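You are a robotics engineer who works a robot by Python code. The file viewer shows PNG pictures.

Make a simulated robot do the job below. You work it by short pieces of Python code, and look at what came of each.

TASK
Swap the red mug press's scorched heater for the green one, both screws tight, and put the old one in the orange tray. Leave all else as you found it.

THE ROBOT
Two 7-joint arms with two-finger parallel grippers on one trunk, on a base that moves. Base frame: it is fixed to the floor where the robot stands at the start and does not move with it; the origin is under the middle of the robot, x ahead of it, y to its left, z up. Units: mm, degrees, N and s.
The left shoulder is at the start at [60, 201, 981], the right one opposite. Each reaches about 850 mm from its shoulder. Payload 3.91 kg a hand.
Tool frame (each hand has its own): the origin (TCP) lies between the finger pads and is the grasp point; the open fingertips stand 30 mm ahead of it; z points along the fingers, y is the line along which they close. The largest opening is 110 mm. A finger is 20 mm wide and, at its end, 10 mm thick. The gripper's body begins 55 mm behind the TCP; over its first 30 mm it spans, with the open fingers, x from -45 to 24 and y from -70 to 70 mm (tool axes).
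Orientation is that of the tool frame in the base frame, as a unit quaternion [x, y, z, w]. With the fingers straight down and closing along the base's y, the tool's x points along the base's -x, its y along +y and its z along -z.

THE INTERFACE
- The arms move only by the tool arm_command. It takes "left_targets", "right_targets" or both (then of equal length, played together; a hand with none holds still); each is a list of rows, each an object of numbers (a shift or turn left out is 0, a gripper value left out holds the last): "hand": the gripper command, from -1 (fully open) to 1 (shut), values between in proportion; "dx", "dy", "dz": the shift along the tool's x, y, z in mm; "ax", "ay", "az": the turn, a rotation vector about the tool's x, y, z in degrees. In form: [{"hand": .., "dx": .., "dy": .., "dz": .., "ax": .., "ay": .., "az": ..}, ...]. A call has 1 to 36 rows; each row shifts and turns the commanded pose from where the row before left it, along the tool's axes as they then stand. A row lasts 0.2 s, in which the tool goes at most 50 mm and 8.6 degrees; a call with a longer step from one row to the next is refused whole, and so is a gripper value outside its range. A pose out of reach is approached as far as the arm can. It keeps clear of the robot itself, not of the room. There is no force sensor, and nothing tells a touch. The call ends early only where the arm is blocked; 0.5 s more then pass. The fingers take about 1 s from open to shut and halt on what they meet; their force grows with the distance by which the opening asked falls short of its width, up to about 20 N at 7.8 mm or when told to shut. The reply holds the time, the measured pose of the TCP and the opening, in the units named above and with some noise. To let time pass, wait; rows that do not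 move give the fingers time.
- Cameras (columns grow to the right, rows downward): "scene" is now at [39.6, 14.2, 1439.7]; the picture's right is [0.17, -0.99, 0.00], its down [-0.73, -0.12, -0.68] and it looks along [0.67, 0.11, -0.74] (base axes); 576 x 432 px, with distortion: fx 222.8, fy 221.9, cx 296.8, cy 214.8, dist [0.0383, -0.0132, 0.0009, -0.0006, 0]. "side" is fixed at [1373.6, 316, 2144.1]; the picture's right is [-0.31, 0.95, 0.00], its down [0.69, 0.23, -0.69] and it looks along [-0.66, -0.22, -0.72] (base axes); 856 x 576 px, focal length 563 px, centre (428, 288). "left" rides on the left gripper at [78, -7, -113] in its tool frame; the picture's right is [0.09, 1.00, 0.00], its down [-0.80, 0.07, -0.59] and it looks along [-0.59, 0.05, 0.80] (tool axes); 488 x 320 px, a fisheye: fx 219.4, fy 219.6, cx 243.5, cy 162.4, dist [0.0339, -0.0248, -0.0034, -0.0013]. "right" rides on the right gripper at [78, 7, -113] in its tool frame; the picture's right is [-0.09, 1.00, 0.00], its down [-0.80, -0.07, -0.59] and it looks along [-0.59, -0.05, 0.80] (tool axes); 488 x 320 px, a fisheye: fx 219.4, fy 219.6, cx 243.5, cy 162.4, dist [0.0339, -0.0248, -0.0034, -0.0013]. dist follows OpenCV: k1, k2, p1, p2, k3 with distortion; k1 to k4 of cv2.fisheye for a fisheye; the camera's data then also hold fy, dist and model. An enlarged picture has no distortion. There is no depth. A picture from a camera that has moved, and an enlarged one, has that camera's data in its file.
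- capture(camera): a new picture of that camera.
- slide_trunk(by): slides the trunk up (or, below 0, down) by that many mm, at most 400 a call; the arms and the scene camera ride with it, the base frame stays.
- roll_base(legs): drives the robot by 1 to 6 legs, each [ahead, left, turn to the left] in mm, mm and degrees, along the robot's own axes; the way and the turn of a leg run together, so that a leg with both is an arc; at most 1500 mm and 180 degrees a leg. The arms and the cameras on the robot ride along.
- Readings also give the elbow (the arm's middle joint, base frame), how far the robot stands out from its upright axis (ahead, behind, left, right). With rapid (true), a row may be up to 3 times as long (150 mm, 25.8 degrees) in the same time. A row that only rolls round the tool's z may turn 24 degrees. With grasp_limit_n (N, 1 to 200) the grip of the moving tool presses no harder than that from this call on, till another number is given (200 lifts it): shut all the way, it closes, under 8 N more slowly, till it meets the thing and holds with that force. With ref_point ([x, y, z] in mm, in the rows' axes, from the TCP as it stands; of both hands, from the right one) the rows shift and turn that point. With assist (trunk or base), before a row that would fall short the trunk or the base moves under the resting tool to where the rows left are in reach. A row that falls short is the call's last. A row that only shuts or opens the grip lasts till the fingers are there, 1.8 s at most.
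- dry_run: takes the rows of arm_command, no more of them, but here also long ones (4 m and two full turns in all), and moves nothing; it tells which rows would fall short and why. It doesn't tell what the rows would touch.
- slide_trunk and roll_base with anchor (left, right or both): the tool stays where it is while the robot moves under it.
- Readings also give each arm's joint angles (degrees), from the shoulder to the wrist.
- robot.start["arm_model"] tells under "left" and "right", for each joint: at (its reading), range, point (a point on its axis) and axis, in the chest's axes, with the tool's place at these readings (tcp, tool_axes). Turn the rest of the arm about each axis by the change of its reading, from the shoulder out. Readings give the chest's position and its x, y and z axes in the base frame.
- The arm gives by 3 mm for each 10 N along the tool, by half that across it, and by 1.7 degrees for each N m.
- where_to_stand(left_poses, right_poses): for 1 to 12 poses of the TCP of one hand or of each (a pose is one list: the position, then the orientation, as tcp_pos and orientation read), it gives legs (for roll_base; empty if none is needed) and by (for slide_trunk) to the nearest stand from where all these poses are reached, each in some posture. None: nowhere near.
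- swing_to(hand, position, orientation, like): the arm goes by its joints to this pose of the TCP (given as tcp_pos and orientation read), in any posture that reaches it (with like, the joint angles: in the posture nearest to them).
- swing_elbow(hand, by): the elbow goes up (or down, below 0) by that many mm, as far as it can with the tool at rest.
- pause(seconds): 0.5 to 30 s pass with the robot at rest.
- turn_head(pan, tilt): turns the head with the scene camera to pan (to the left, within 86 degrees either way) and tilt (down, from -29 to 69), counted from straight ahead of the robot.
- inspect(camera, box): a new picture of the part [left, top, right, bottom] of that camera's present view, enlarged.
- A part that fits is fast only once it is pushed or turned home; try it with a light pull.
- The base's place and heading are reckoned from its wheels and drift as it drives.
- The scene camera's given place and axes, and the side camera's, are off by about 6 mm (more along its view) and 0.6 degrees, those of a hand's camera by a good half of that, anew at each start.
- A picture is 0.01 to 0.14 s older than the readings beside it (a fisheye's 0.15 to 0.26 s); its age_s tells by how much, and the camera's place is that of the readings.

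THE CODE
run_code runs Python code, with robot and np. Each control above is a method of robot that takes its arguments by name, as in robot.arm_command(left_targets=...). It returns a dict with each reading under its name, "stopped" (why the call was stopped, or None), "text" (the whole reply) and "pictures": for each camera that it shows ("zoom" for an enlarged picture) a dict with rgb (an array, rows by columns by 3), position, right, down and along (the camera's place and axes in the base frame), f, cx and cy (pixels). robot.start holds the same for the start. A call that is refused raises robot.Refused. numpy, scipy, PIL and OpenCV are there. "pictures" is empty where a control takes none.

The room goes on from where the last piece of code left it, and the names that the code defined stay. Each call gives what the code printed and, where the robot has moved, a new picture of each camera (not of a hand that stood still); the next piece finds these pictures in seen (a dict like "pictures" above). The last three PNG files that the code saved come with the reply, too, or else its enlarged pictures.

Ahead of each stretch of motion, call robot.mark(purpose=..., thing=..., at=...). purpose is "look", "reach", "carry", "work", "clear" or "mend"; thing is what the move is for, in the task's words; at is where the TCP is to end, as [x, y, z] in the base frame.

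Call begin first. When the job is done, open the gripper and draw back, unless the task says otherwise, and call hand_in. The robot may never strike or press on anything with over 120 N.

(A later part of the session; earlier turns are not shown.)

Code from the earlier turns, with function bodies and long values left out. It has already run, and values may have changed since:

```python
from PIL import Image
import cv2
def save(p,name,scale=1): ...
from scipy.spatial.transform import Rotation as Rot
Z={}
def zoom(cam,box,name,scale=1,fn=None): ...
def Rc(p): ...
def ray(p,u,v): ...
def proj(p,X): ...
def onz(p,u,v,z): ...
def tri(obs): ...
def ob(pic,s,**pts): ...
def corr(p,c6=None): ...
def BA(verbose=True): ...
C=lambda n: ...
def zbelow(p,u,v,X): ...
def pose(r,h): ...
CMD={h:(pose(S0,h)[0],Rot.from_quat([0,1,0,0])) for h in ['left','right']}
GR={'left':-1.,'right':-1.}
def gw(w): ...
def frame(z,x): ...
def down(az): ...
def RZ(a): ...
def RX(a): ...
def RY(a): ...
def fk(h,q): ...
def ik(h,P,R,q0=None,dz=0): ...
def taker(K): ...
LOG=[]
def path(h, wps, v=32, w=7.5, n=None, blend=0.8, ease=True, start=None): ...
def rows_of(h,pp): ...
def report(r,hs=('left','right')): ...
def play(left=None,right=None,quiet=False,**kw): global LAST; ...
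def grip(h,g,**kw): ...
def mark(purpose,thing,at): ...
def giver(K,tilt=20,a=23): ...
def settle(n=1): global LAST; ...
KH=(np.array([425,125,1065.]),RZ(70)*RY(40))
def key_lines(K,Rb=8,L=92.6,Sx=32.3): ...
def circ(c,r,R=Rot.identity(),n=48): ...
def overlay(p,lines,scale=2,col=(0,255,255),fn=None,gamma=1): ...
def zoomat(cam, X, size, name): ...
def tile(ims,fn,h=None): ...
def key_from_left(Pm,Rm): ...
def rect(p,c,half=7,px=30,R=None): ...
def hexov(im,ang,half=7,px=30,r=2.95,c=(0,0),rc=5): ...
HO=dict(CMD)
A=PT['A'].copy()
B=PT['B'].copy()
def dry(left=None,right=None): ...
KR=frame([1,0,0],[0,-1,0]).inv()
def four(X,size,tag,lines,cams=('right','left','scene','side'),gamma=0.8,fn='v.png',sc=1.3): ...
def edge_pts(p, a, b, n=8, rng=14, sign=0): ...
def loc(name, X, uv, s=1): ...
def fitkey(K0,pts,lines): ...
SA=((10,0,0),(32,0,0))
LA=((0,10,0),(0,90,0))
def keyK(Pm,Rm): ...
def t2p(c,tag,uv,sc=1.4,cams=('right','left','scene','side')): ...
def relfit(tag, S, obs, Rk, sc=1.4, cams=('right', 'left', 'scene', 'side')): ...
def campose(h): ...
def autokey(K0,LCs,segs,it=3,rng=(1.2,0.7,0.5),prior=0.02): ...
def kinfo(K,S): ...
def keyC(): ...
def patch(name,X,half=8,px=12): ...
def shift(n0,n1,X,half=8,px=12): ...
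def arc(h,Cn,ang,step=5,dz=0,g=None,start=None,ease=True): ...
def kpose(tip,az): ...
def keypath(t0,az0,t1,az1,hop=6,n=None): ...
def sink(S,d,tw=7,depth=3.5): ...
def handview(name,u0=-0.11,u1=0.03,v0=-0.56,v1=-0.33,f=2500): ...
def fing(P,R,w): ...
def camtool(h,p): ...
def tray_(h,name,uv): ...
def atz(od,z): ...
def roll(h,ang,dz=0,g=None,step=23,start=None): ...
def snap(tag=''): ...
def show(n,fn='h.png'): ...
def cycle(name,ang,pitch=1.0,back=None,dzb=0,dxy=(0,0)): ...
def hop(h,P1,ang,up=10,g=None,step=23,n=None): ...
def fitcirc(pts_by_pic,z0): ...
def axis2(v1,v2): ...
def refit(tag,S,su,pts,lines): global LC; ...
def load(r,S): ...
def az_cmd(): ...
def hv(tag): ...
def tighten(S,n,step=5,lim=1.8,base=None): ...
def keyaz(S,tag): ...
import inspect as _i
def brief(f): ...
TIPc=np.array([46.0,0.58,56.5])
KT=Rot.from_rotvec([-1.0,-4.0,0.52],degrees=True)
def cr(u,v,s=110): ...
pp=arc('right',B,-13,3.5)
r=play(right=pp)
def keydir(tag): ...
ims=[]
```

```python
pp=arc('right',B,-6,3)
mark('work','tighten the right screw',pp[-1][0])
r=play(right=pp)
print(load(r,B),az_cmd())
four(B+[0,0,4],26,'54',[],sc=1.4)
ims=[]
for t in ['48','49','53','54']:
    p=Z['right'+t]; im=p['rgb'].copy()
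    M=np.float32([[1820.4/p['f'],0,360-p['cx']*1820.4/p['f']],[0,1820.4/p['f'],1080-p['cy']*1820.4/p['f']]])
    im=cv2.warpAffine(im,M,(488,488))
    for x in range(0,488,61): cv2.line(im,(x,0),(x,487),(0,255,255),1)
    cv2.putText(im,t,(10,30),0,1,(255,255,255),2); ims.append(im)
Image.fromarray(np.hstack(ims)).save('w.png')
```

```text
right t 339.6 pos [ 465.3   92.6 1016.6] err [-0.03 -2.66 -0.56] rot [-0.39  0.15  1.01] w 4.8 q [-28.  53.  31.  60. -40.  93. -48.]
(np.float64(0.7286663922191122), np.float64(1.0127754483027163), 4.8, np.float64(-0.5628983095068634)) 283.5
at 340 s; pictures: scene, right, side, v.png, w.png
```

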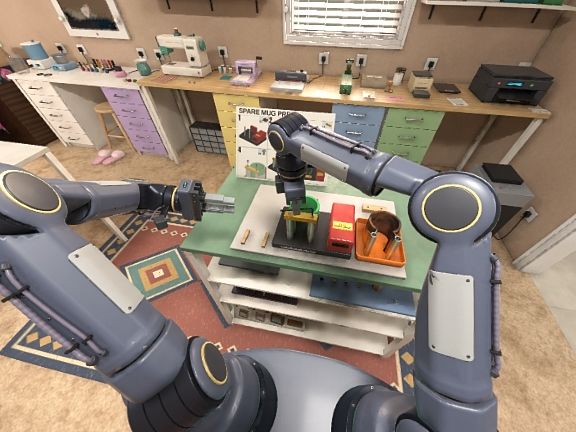

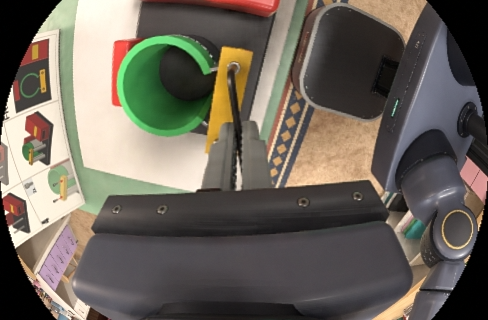

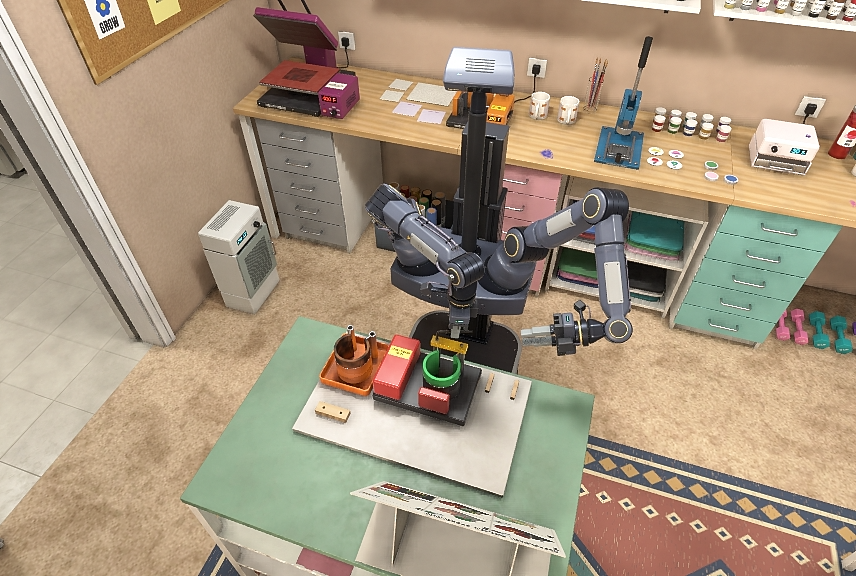

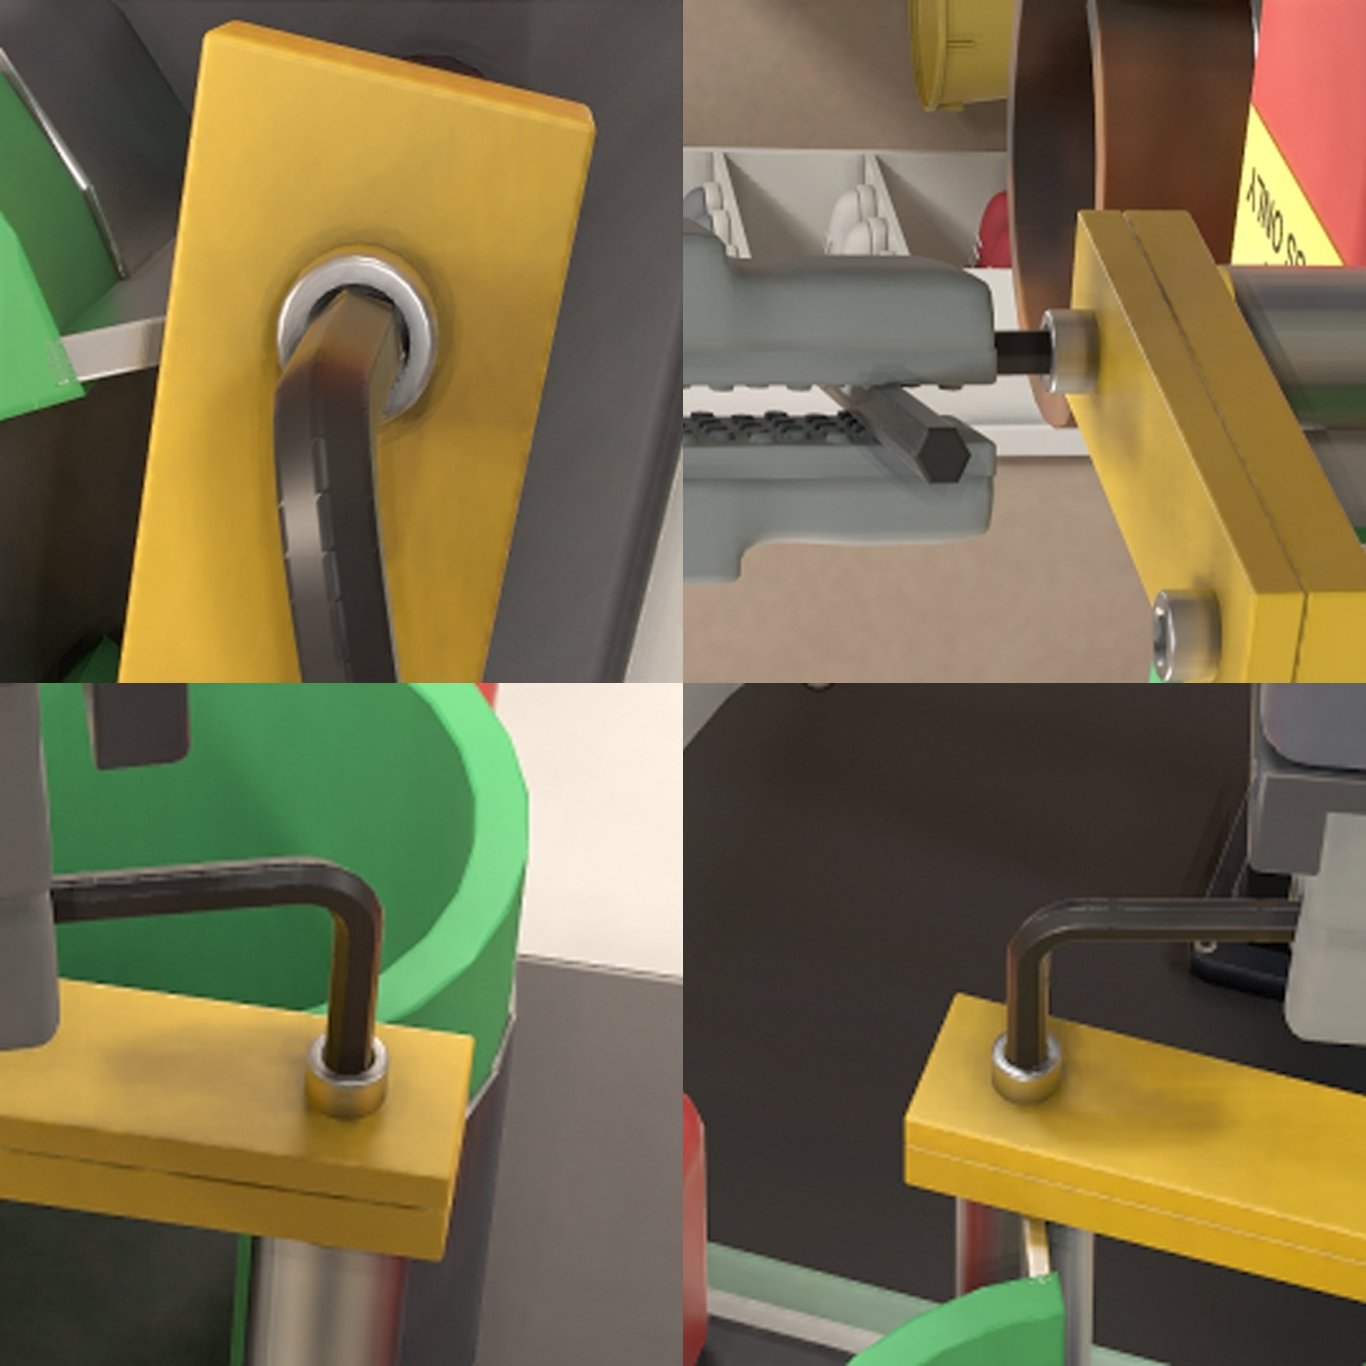

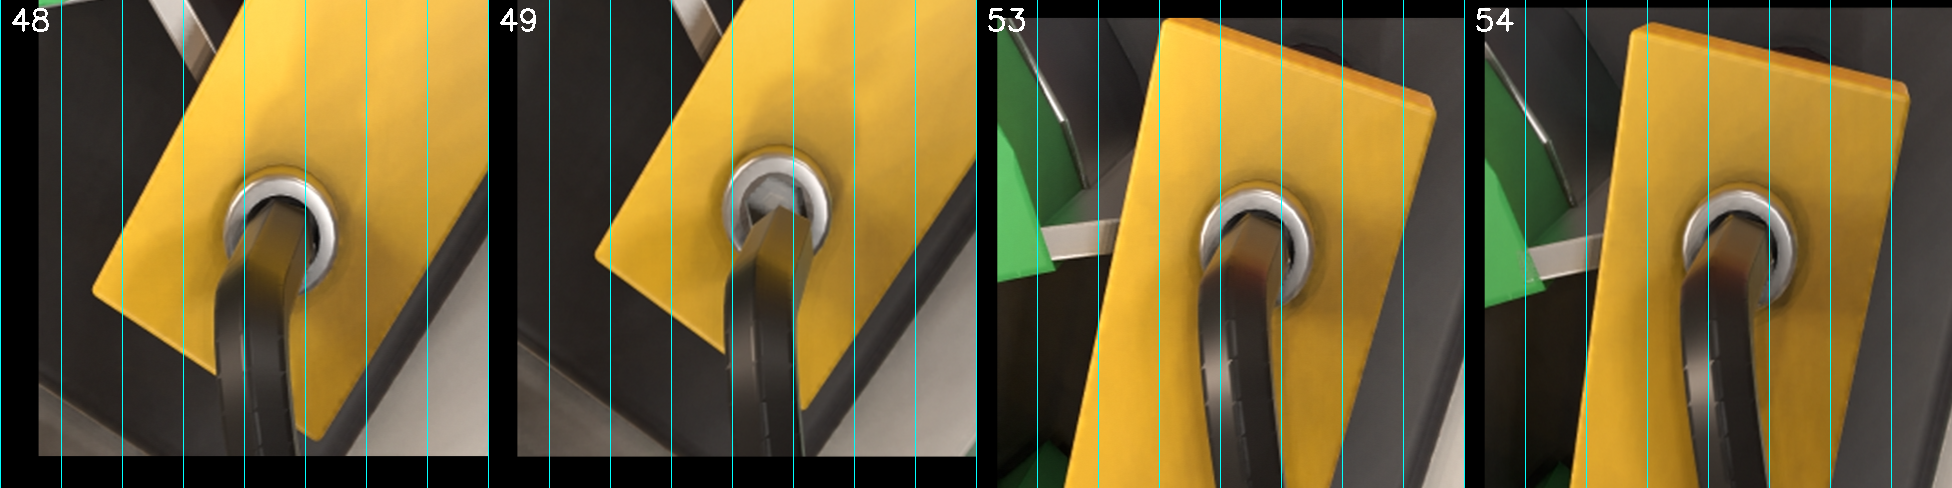

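```python
def rel(K,PR):
    return K[1].inv().apply(PR[0]-K[0]).round(1),(K[1].inv()*PR[1]).as_matrix().round(2).T.tolist()
print('KH',KH[0],KH[1].as_matrix().round(2).T)
print('orig right in key frame',rel(KH,HO['right']))
print('orig left in key frame',rel(KH,HO['left']))
print('now right in key frame',rel(keyC(),CMD['right']))
print('giver',rel(KH,giver(KH,a=22.8)))
print(HO['left'][0],HO['left'][1].as_matrix().round(2).T,HO['right'][0],HO['right'][1].as_matrix().round(2).T)
print(CMD['left'][0],CMD['left'][1].as_matrix().round(2).T)
brief(giver);brief(path)
for l in LOG[:12]:
    r_,c_=l if 'right_grip_width' in l[0] else l[::-1]
    print(r_.get('time'),{h:(c_[h][0].round(1).tolist(),r_[h+'_grip_width']) for h in c_})
print([k for k in r_.keys()])
```

```text
KH [ 425.  125. 1065.] [[ 0.26  0.72 -0.64]
 [-0.94  0.34 -0.  ]
 [ 0.22  0.6   0.77]]
orig right in key frame (array([-16.3,  45.6,   0.9]), [[-0.0, -1.0, -0.0], [0.04, 0.0, -1.0], [1.0, -0.0, 0.04]])
orig left in key frame (array([ 7.8, 21. , 21.4]), [[-0.0, 1.0, 0.0], [0.94, 0.0, -0.34], [-0.34, 0.0, -0.94]])
now right in key frame (array([-20.9,  49.8,  -0.8]), [[-0.07, -1.0, 0.01], [0.02, -0.01, -1.0], [1.0, -0.07, 0.02]])
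giver (array([ 7.8, 21. , 21.4]), [[-0.0, 1.0, 0.0], [0.94, 0.0, -0.34], [-0.34, -0.0, -0.94]])
[ 412.02  150.74 1076.4 ] [[-0.94  0.34  0.  ]
 [ 0.17  0.47 -0.87]
 [-0.3  -0.81 -0.5 ]] [ 378.09  129.42 1076.11] [[ 0.94 -0.35 -0.  ]
 [-0.21 -0.57 -0.79]
 [ 0.27  0.74 -0.61]]
[ 430.  290. 1012.] [[-0.97 -0.24 -0.05]
 [ 0.    0.22 -0.97]
 [ 0.24 -0.95 -0.22]]
giver (K, tilt=20, a=23)
LOAD_GLOB:RY + NULL LOAD_FAST:tilt CALL LOAD_GLOB:down + NULL LOAD_CONS:90 CALL BINARY_OP:* STORE_FAS:R, K LOAD_CONS:0 BINARY_SU LOAD_FAST:K LOAD_CONS:1 BINARY_SU LOAD_ATTR:apply + NULL|self LOAD_GLOB:np LOAD_ATTR:array + NULL|self BUILD_LIS LOAD_CONS:(0, 21, 0) LIST_EXTE CALL LOAD_FAST:R LOAD_ATTR:apply + NULL|self LOAD_CONS:0 LOAD_CONS:0 LOAD_FAST:a BUILD_LIS CALL BINARY_OP:- CALL BINARY_OP:+ LOAD_FAST:K LOAD_CONS:1 BINARY_SU LOAD_FAST:R BINARY_OP:* BUILD_TUP RETURN_VA
path (h, wps, v=32, w=7.5, n=None, blend=0.8, ease=True, start=None)
LOAD_FAST:start COPY TO_BOOL POP_JUMP_:to L1 POP_TOP LOAD_GLOB:CMD LOAD_FAST:h BINARY_SU UNPACK_SE STORE_FAS:P0, R0 LOAD_FAST:P0 BUILD_LIS STORE_FAS:Ps, R0 BUILD_LIS STORE_FAS:Rs LOAD_GLOB:GR LOAD_FAST:h BINARY_SU BUILD_LIS STORE_FAS:Gs LOAD_CONS:0.0 BUILD_LIS STORE_FAS:S LOAD_FAST:wps GET_ITER EXTENDED_ FOR_ITER:to L10 STORE_FAS:wp LOAD_GLOB:np LOAD_ATTR:array + NULL|self LOAD_FAST:wp LOAD_CONS:0 BINARY_SU LOAD_GLOB:float CALL STORE_FAS:P, wp LOAD_CONS:1 BINARY_SU POP_JUMP_:to L3 LOAD_FAST:wp LOAD_CONS:1 BINARY_SU JUMP_FORW:to L4 LOAD_FAST:Rs LOAD_CONS:-1 BINARY_SU STORE_FAS:R LOAD_GLOB:len + NULL LOAD_FAST:wp CALL LOAD_CONS:3 COMPARE_O:bool(<) POP_JUMP_:to L5 LOAD_FAST:wp LOAD_CONS:2 BINARY_SU POP_JUMP_:to L6 LOAD_FAST:Gs LOAD_CONS:-1 BINARY_SU JUMP_FORW:to L7 LOAD_FAST:wp LOAD_CONS:2 BINARY_SU STORE_FAS:g LOAD_GLOB:len + NULL LOAD_FAST:wp CALL LOAD_CONS:3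 COMPARE_O:bool(>) POP_JUMP_:to L8 LOAD_FAST:wp LOAD_CONS:3 BINARY_SU JUMP_FORW:to L9 LOAD_FAST:v STORE_FAS:vv LOAD_GLOB:max + NULL LOAD_GLOB:np LOAD_ATTR:linalg LOAD_ATTR:norm + NULL|self LOAD_FAST:P, Ps LOAD_CONS:-1 BINARY_SU BINARY_OP:- CALL LOAD_FAST:vv BINARY_OP:/ LOAD_GLOB:np LOAD_ATTR:degrees + NULL|self LOAD_FAST:Rs LOAD_CONS:-1 BINARY_SU LOAD_ATTR:inv + NULL|self CALL LOAD_FAST:R BINARY_OP:* LOAD_ATTR:magnitude + NULL|self CALL CALL LOAD_FAST:w BINARY_OP:/ LOAD_CONS:0.001 CALL STORE_FAS:c LOAD_FAST:Ps LOAD_ATTR:append + NULL|self LOAD_FAST:P CALL POP_TOP LOAD_FAST:Rs LOAD_ATTR:append + NULL|self LOAD_FAST:R CALL POP_TOP LOAD_FAST:Gs LOAD_ATTR:append + NULL|self LOAD_FAST:g CALL POP_TOP LOAD_FAST:S LOAD_ATTR:append + NULL|self LOAD_FAST:S LOAD_CONS:-1 BINARY_SU LOAD_FAST:c BINARY_OP:+ CALL POP_TOP EXTENDED_ JUMP_BACK:to L2 END_FOR POP_TOP LOAD_GLOB:np LOAD_ATTR:array + NULL|self LOAD_FAST:S CALL STORE_FAS:S LOAD_GLOB:np LOAD_ATTR:array + NULL|self LOAD_FAST:Ps CALL STORE_FAS:Ps, S LOAD_CONS:-1 BINARY_SU STORE_FAS:T LOAD_GLOB:Slerp + NULL LOAD_FAST:S LOAD_GLOB:Rot LOAD_ATTR:concatenate + NULL|self LOAD_FAST:Rs CALL CALL STORE_FAS:sl LOAD_FAST:n COPY TO_BOOL POP_JUMP_:to L13 POP_TOP LOAD_GLOB:int + NULL LOAD_GLOB:np LOAD_ATTR:ceil + NULL|self LOAD_FAST:T LOAD_FAST:ease TO_BOOL POP_JUMP_:to L11 LOAD_CONS:1.5 JUMP_FORW:to L12 LOAD_CONS:0 BINARY_OP:+ LOAD_CONS:1e-06 BINARY_OP:- CALL CALL STORE_FAS:N LOAD_GLOB:max + NULL LOAD_FAST:N LOAD_CONS:1 CALL STORE_FAS:N LOAD_GLOB:np LOAD_ATTR:ones + NULL|self LOAD_FAST:N CALL STORE_FAS:wts LOAD_FAST:ease TO_BOOL POP_JUMP_:to L14 LOAD_FAST:N LOAD_CONS:5 COMPARE_O:bool(>=) POP_JUMP_:to L14 LOAD_CONS:0.45 COPY LOAD_FAST:wts LOAD_CONS:0 STORE_SUB LOAD_FAST:wts LOAD_CONS:-1 STORE_SUB LOAD_CONS:0.85 COPY LOAD_FAST:wts LOAD_CONS:1 STORE_SUB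 LOAD_FAST:wts LOAD_CONS:-2 STORE_SUB JUMP_FORW:to L15 LOAD_FAST:ease TO_BOOL POP_JUMP_:to L15 LOAD_FAST:N LOAD_CONS:3 COMPARE_O:bool(>=) POP_JUMP_:to L15 LOAD_CONS:0.6 COPY LOAD_FAST:wts LOAD_CONS:0 STORE_SUB LOAD_FAST:wts LOAD_CONS:-1 STORE_SUB LOAD_GLOB:np LOAD_ATTR:clip + NULL|self LOAD_GLOB:np LOAD_ATTR:cumsum + NULL|self LOAD_FAST:wts CALL LOAD_FAST:wts LOAD_ATTR:sum + NULL|self CALL BINARY_OP:/ LOAD_FAST:T BINARY_OP:* LOAD_CONS:0 LOAD_FAST:T CALL STORE_FAS:ts BUILD_LIS STORE_FAS:out LOAD_FAST:ts GET_ITER FOR_ITER:to L19 STORE_FAS:t LOAD_GLOB:min + NULL LOAD_FAST:blend LOAD_FAST:t LOAD_FAST:T LOAD_FAST:t BINARY_OP:- CALL STORE_FAS:b LOAD_GLOB:np LOAD_ATTR:linspace + NULL|self LOAD_FAST:t LOAD_FAST:b BINARY_OP:- LOAD_FAST:t LOAD_FAST:b BINARY_OP:+ LOAD_CONS:9 CALL LOAD_ATTR:clip + NULL|self LOAD_CONS:0 LOAD_FAST:T CALL STORE_FAS:tt LOAD_GLOB:np LOAD_ATTR:array + NULL|self LOAD_GLOB:range + NULL LOAD_CONS:3 CALL GET_ITER LOAD_FAST:k SWAP BUILD_LIS SWAP GET_ITER FOR_ITER:to L18 STORE_FAS:k LOAD_GLOB:np LOAD_ATTR:interp + NULL|self LOAD_FAST:tt LOAD_FAST:S, Ps LOAD_CONS:None LOAD_CONS:None BUILD_SLI LOAD_FAST:k BUILD_TUP BINARY_SU CALL LOAD_ATTR:mean + NULL|self CALL LIST_APPE JUMP_BACK:to L17 END_FOR POP_TOP SWAP STORE_FAS:k CALL STORE_FAS:P LOAD_FAST:out LOAD_ATTR:append + NULL|self LOAD_FAST:P LOAD_FAST:sl LOAD_FAST:tt CALL LOAD_ATTR:mean + NULL|self CALL LOAD_GLOB:float + NULL LOAD_GLOB:np LOAD_ATTR:interp + NULL|self LOAD_FAST:t LOAD_FAST:S, Gs CALL CALL BUILD_TUP CALL POP_TOP JUMP_BACK:to L16 END_FOR POP_TOP LOAD_FAST:out RETURN_VA SWAP POP_TOP SWAP STORE_FAS:k RERAISE
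4.3 {'left': ([476.6, 220.5, 881.0], 24.1), 'right': ([361.5, -99.7, 1120.1], 110.0)}
8.0 {'left': ([462.6, 220.4, 851.3], 13.2), 'right': ([361.5, -99.7, 1120.1], 110.0)}
9.2 {'left': ([462.6, 220.4, 851.3], 4.7), 'right': ([361.5, -99.7, 1120.1], 110.0)}
16.1 {'left': ([412.0, 150.7, 1076.4], 4.7), 'right': ([362.1, 92.5, 1108.7], 30.2)}
18.4 {'left': ([412.0, 150.7, 1076.4], 4.7), 'right': ([378.1, 129.4, 1076.1], 17.9)}
19.5 {'left': ([412.0, 150.7, 1076.4], 4.7), 'right': ([378.1, 129.4, 1076.1], 4.0)}
20.3 {'left': ([412.0, 150.7, 1076.4], 23.9), 'right': ([378.1, 129.4, 1076.1], 4.0)}
23.9 {'left': ([430.0, 290.0, 1012.0], 23.9), 'right': ([457.8, 157.1, 1052.2], 4.0)}
25.9 {'left': ([430.0, 290.0, 1012.0], 23.9), 'right': ([459.6, 158.8, 1021.4], 4.0)}
27.5 {'left': ([430.0, 290.0, 1012.0], 23.9), 'right': ([458.8, 158.5, 1018.1], 4.0)}
29.0 {'left': ([430.0, 290.0, 1012.0], 23.9), 'right': ([458.8, 158.5, 1015.1], 4.0)}
30.8 {'left': ([430.0, 290.0, 1012.0], 23.9), 'right': ([451.4, 154.2, 1015.1], 4.0)}
['stopped', 'text', 'time', 'left_tcp_pos', 'left_orientation', 'left_grip_width', 'left_joint angles', 'left_elbow', 'right_tcp_pos', 'right_orientation', 'right_grip_width', 'right_joint angles', 'right_elbow', "right joints allow a turn about the tool's z of", 'trunk travel left (down, up)', 'robot x, y, heading', 'stands out', 'chest position', 'chest axes', 'head pan, tilt', 'pictures']
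at 340 s; pictures: none, as the robot has not moved
```

```python
def right_for(K):
    R=K[1]*KR.inv()*KT.inv(); tip=K[0]+K[1].apply([32.3,0,0])
    return tip-R.apply(TIPc),R
PRh=right_for(KH)
PLh=giver(KH,a=21)
PLpre=(PLh[0]-PLh[1].apply([0,0,42]),PLh[1])
e=arc('right',B,3.5,2,ease=False)
Pe,Re=e[-1][:2]
up=[(Pe+[0,0,3],Re,1),(Pe+[0,0,8],Re,1)]
rest=path('right',[(Pe+[-2,0,30],Re,1,14),(PRh[0],PRh[1],1)],start=(Pe+[0,0,8],Re),w=6.5)
pr=e+up+rest
n0=len(e)+len(up)+2
pl=[(*CMD['left'],GR['left'])]*n0+path('left',[(PLpre[0],PLpre[1],gw(22))],n=len(pr)-n0)
print(len(pr),len(pl),PRh[0],PLpre[0])
# clearance of key and right fingers from the left fingertips on the way
for a,b in zip(pl,pr):
    Rk=b[1]*KT*KR; tip=b[0]+b[1].apply(TIPc); O=tip-Rk.apply([32.3,0,0])
    pts=np.vstack([O+Rk.apply([[0,y,0] for y in range(0,93,8)]+[[x,0,0] for x in (10,20,32)]), b[0]+b[1].apply([[0,0,z] for z in range(-60,31,10)])])
    lf=a[0]+a[1].apply([[0,y,z] for z in range(-50,31,10) for y in (-16,16)])
    print(round(np.linalg.norm(pts[:,None]-lf[None],axis=2).min()),round(tip[2]),end=' | ')
print(dry(pl,pr))
```

```text
19 19 [ 372.54  126.54 1077.78] [ 423.93  183.45 1096.5 ]
130 964 | 130 964 | 130 967 | 129 972 | 128 978 | 127 988 | 121 994 | 110 996 | 98 998 | 86 1001 | 77 1004 | 68 1008 | 62 1013 | 59 1018 | 55 1023 | 49 1029 | 44 1035 | 39 1041 | 34 1044 | every row is in reach
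True
at 340 s; pictures: scene, side
```

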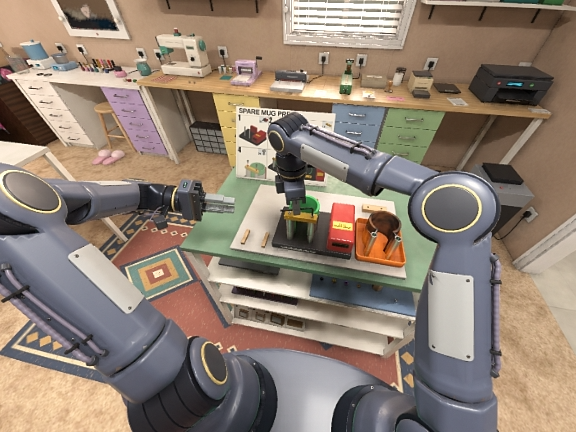

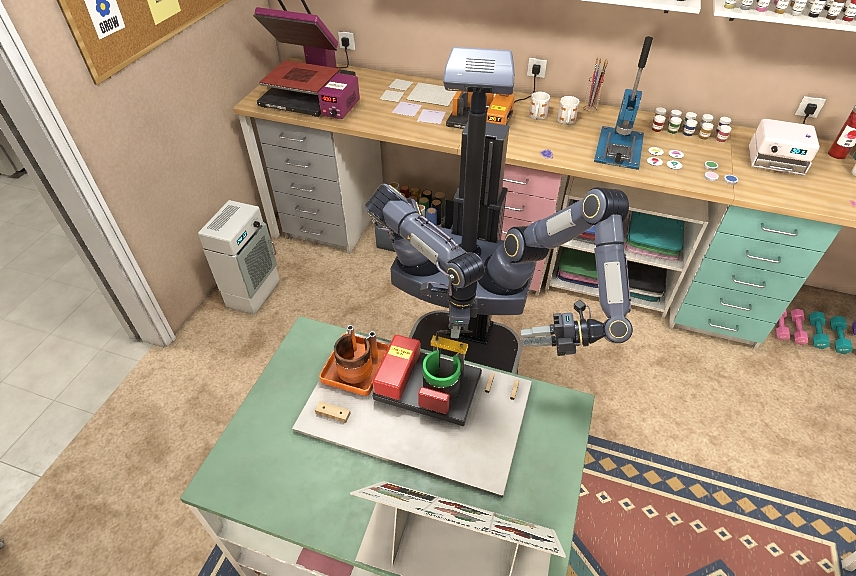

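```python
mark('carry','hex key back to its rests (hand-over to the left hand)',PRh[0])
r=play(left=pl,right=pr)
settle()
K=keyC()
four(K[0]+K[1].apply([5,30,0]),60,'55',key_lines(K),sc=1.4)
```

```text
left t 343.8 pos [ 427.3  182.9 1096.4] err [ 3.37 -0.55 -0.1 ] rot [-0.27  0.01 -0.34] w 23.7 q [ 18.  24.  14.  77.  30. 102. -20.]
right t 343.8 pos [ 374.5  126.7 1079.8] err [1.96 0.16 2.02] rot [-0.15 -0.16 -0.2 ] w 0.0 q [  1.  27.  58. 108. -43.  28. -82.]
at 344 s; pictures: scene, right, left, side, v.png
```

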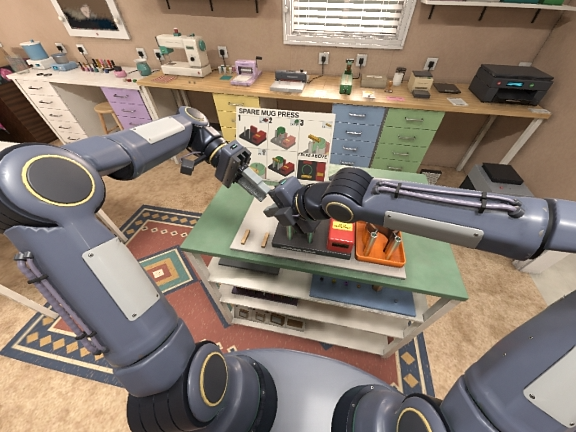

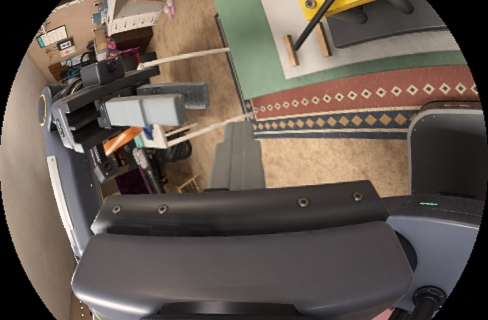

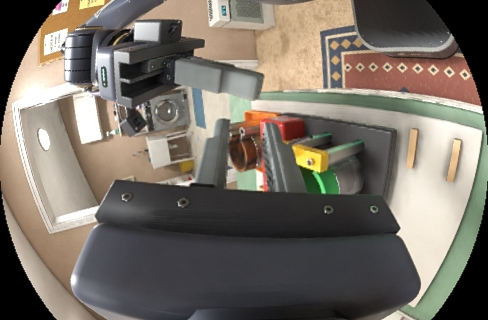

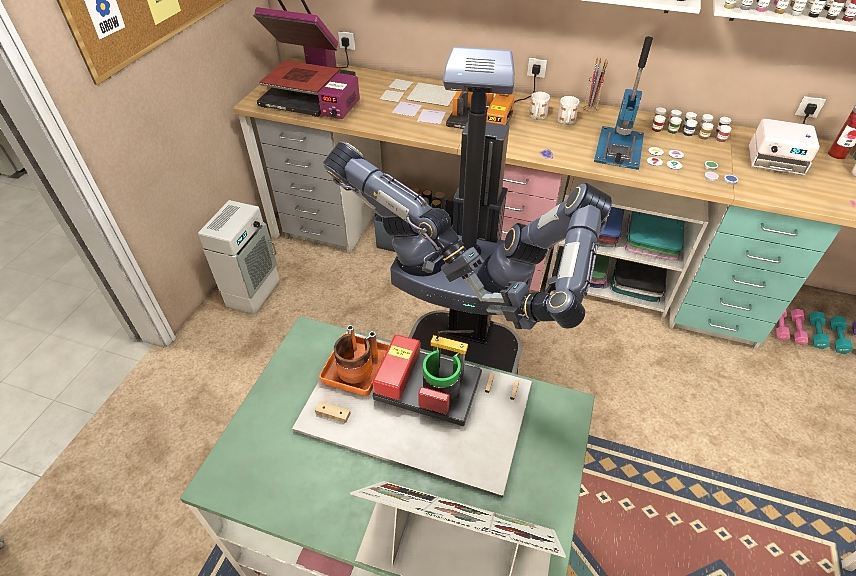

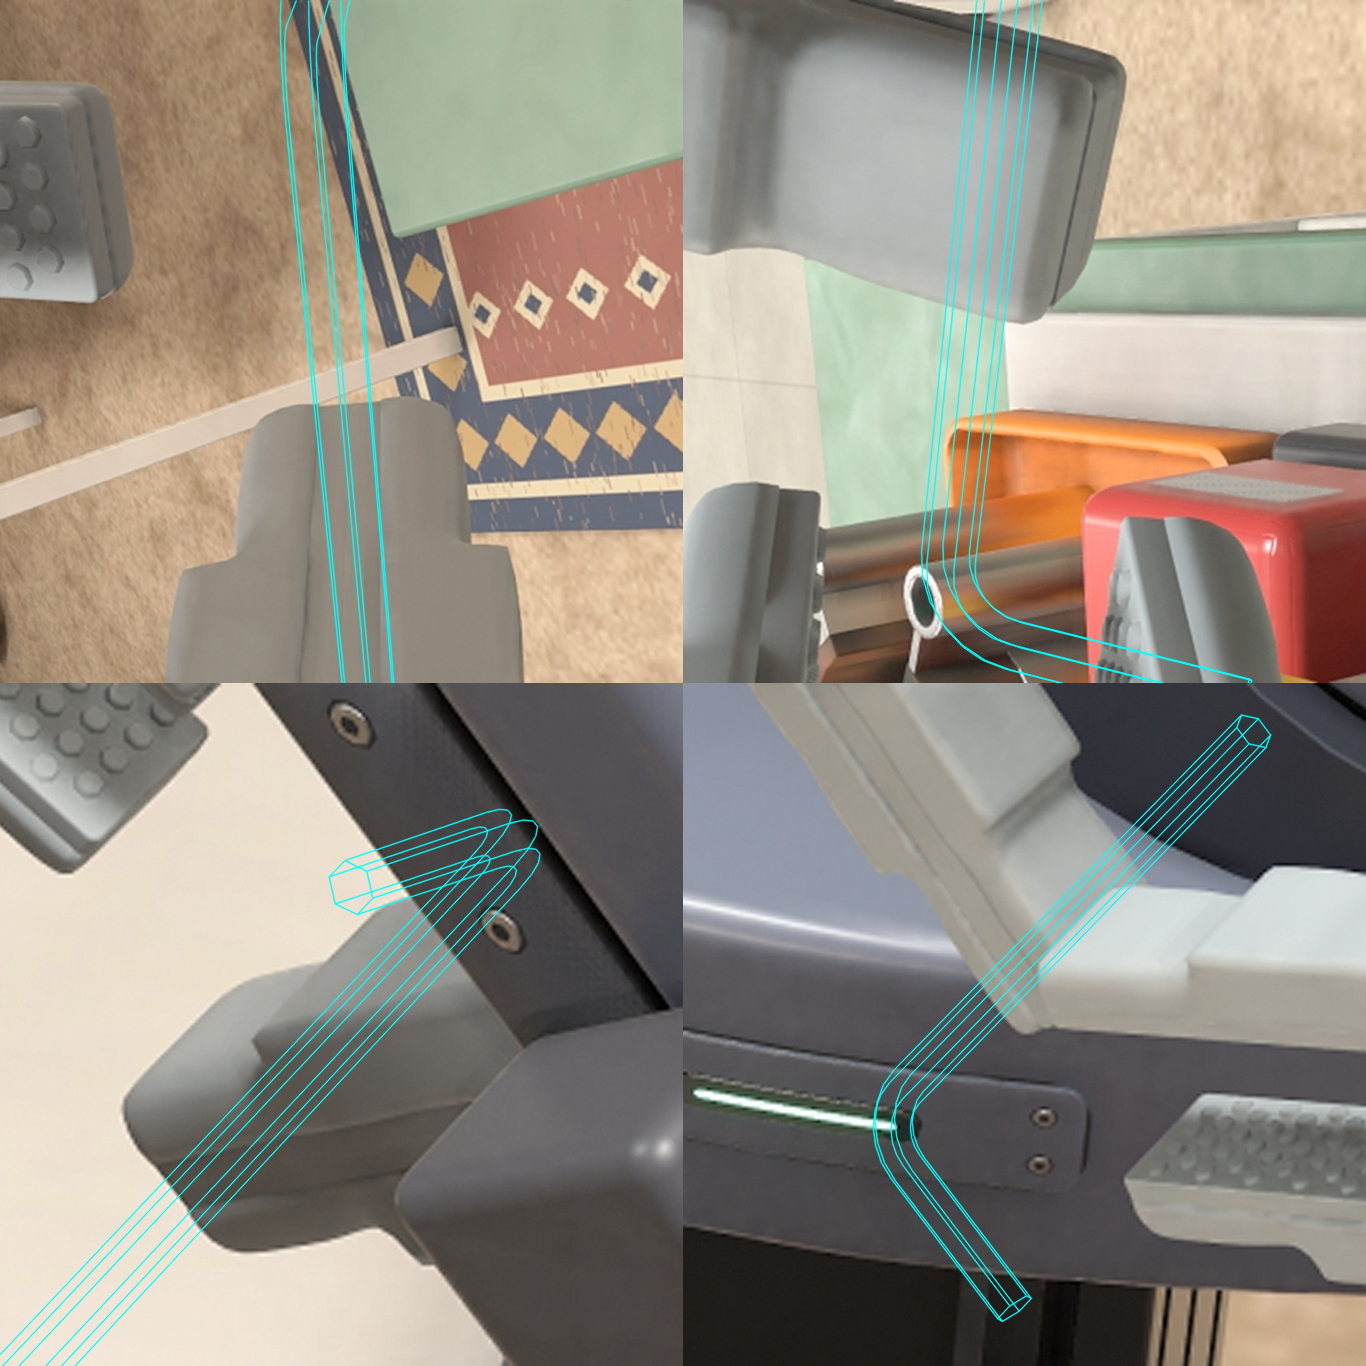

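```python
four(B+[-10,35,20],70,'56',[],sc=1.4)
```

```text
at 344 s; pictures: v.png
```

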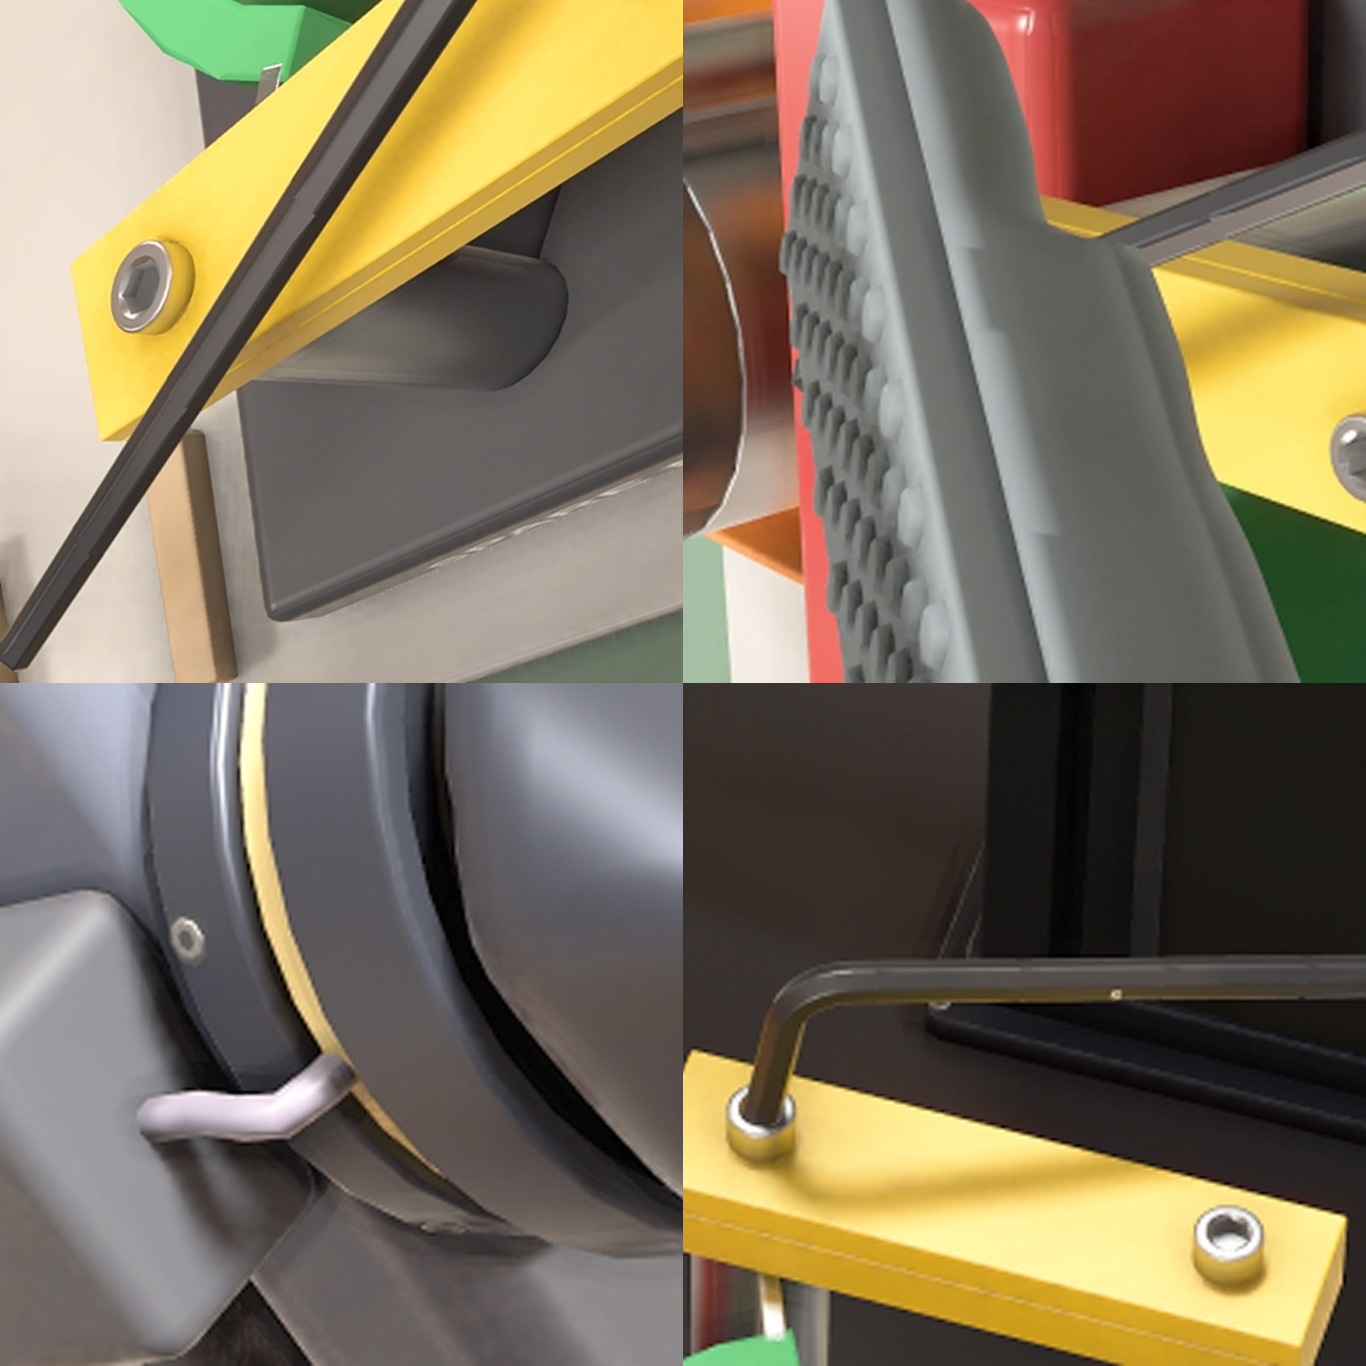

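```python
four(B+[-15,42,16],84,'57',[],sc=1.4)
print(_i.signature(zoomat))
```

```text
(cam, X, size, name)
at 344 s; pictures: v.png
```

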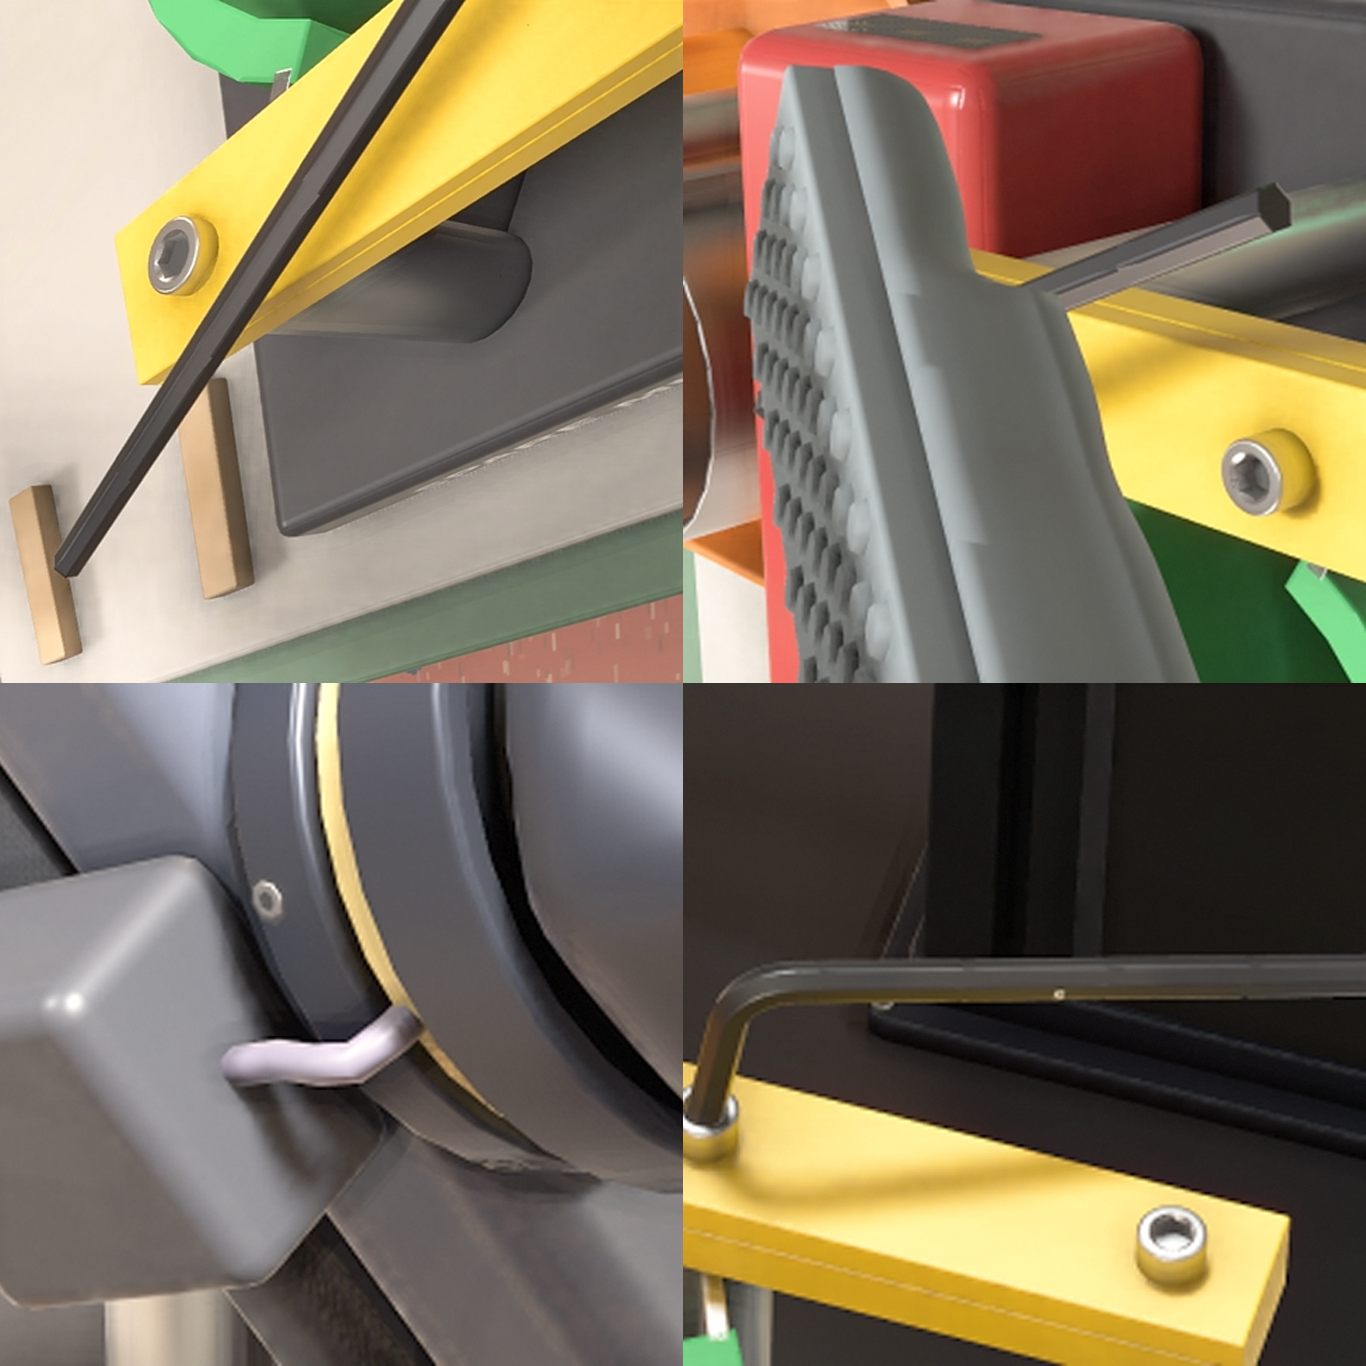

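```python
tag='57'
su={'right':(174,256),'left':(1252,477),'side':(1173,1233)}
LC={c:(loc(c+tag,A,t2p(c,tag,uv)),1) for c,uv in su.items()}
pts=[('right',(0,92.6,0),(65,566)),('left',(0,92.6,0),(1273,207))]
lines=[('right',LA,(438,0)),('right',LA,(300,214)),('right',LA,(170,412)),('left',LA,(1070,287)),('left',LA,(1180,243)),('side',LA,(830,983)),('side',LA,(1100,980)),('side',LA,(1340,977)),('side',SA,(727,1035)),('side',SA,(710,1100))]
az=np.radians(112)
Y=np.array([np.cos(az),np.sin(az),0]);X=np.array([0,0,-1.]);Rk=Rot.from_matrix(np.c_[X,Y,np.cross(X,Y)])
Kg=(B+[0,0,29],Rk)
from scipy.optimize import least_squares
def Kof(x): return (Kg[0]+x[:3],Rot.from_rotvec(x[3:],degrees=True)*Kg[1])
def resid(x):
    K=Kof(x);o=[]
    for c,Xk,uv in pts:
        oo,d=ray(LC[c][0],*t2p(c,tag,uv)); o+=list(np.cross(K[0]+K[1].apply(Xk)-oo,d))
    for c,L,uv in lines:
        oo,d=ray(LC[c][0],*t2p(c,tag,uv)); a=K[0]+K[1].apply(L[0]); u=K[1].apply(np.subtract(L[1],L[0])); n=np.cross(u,d);n/=np.linalg.norm(n); o.append((a-oo)@n)
    q=K[0]+K[1].apply([31,0,0])-B; o+=[2*q[0],2*q[1]]
    return np.array(o)
s=least_squares(resid,np.zeros(6));KS=Kof(s.x)
print(s.fun.round(2));print('origin',KS[0],'tip-B',KS[0]+KS[1].apply([32.3,0,0])-B);M=KS[1].as_matrix();print(M.T.round(3))
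print('az long',np.degrees(np.arctan2(M[1,1],M[0,1])),'sag',np.degrees(np.arcsin(-M[2,1])),'roll',np.degrees(np.arcsin(M[2,2])),'end',KS[0]+KS[1].apply([0,92.6,0]))
ims=[overlay(LC[c][0],key_lines(KS),scale=1.3 if c!='side' else 1.1) for c in ('right','left','side')]
print([type(i) for i in ims])
ims=[np.array(i) for i in ims];H=min(i.shape[0] for i in ims)
Image.fromarray(np.vstack([np.hstack([ims[0][:H],ims[1][:H]]),np.pad(ims[2][:H],((0,0),(0,ims[0].shape[1]*2-ims[2].shape[1]),(0,0)))])).save('w.png')
```

```text
[-0.13 -0.13 -0.12 -0.5  -0.17  0.    0.31 -0.09 -0.31 -0.18 -0.18 -0.23  0.16  0.46 -0.33 -0.1   0.07 -0.07]
origin [479.08  50.68 995.9 ] tip-B [ 0.02 -0.21 -3.32]
[[-0.01 -0.14 -0.99]
 [-0.42  0.9  -0.12]
 [ 0.91  0.42 -0.07]]
az long 115.16540482590781 sag 6.820129312454775 roll -3.876773542729461 end [439.98 133.9  984.9 ]
[<class 'numpy.ndarray'>, <class 'numpy.ndarray'>, <class 'numpy.ndarray'>]
at 344 s; pictures: w.png
```

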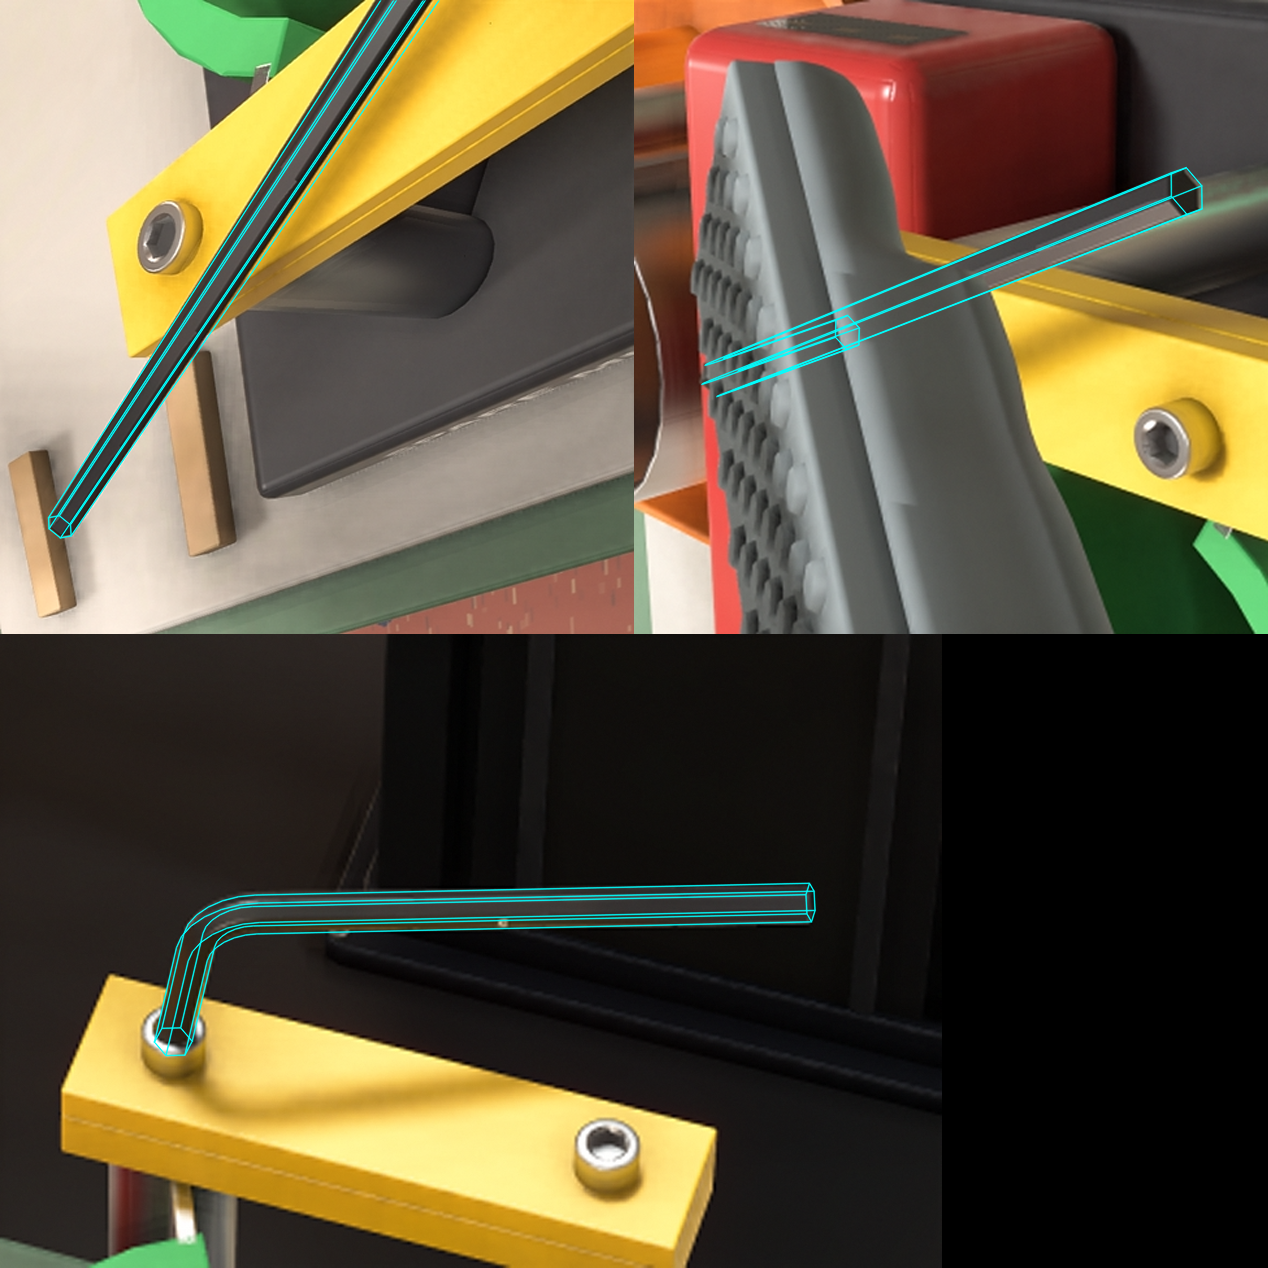

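```python
GRIPK=np.array([-12.,9.,0.])   # right TCP in the key frame
def right_on(K): return K[0]+K[1].apply(GRIPK),K[1]*KR.inv()
Pg,Rg=right_on(KS)
print(Pg,Rg.as_matrix().T.round(2))
pp=path('right',[(Pg-Rg.apply([0,0,48]),Rg,gw(22)),(Pg-Rg.apply([0,0,25]),Rg,gw(20),18),(Pg,Rg,gw(18),12)],w=7)
for b in pp:
    ft=b[0]+b[1].apply([0,0,30]); print(ft.round(0),end=' ')
ok=dry(None,pp)
KH2=(KH[0]-KH[1].apply([0,24,0]),KH[1])
Ph,Rh=right_on(KH2)
print(dry(None,pp+path('right',[(Pg+[0,0,30],Rg),(Ph,Rh)],start=(Pg,Rg))))
```

```text
[ 475.42   60.4  1006.72] [[ 0.42 -0.9   0.12]
 [-0.91 -0.42  0.07]
 [-0.01 -0.14 -0.99]]
[ 387.  144. 1057.] [ 395.  138. 1054.] [ 404.  130. 1050.] [ 413.  123. 1046.] [ 422.  115. 1042.] [ 431.  107. 1039.] [ 439.   99. 1036.] [ 447.   91. 1033.] [ 455.   83. 1030.] [ 463.   76. 1028.] [ 470.   68. 1026.] [ 475.   63. 1018.] [ 475.   60. 1004.] [475.  58. 991.] [475.  57. 982.] [475.  56. 977.] every row is in reach
every row is in reach
True
at 344 s; pictures: scene, side
```

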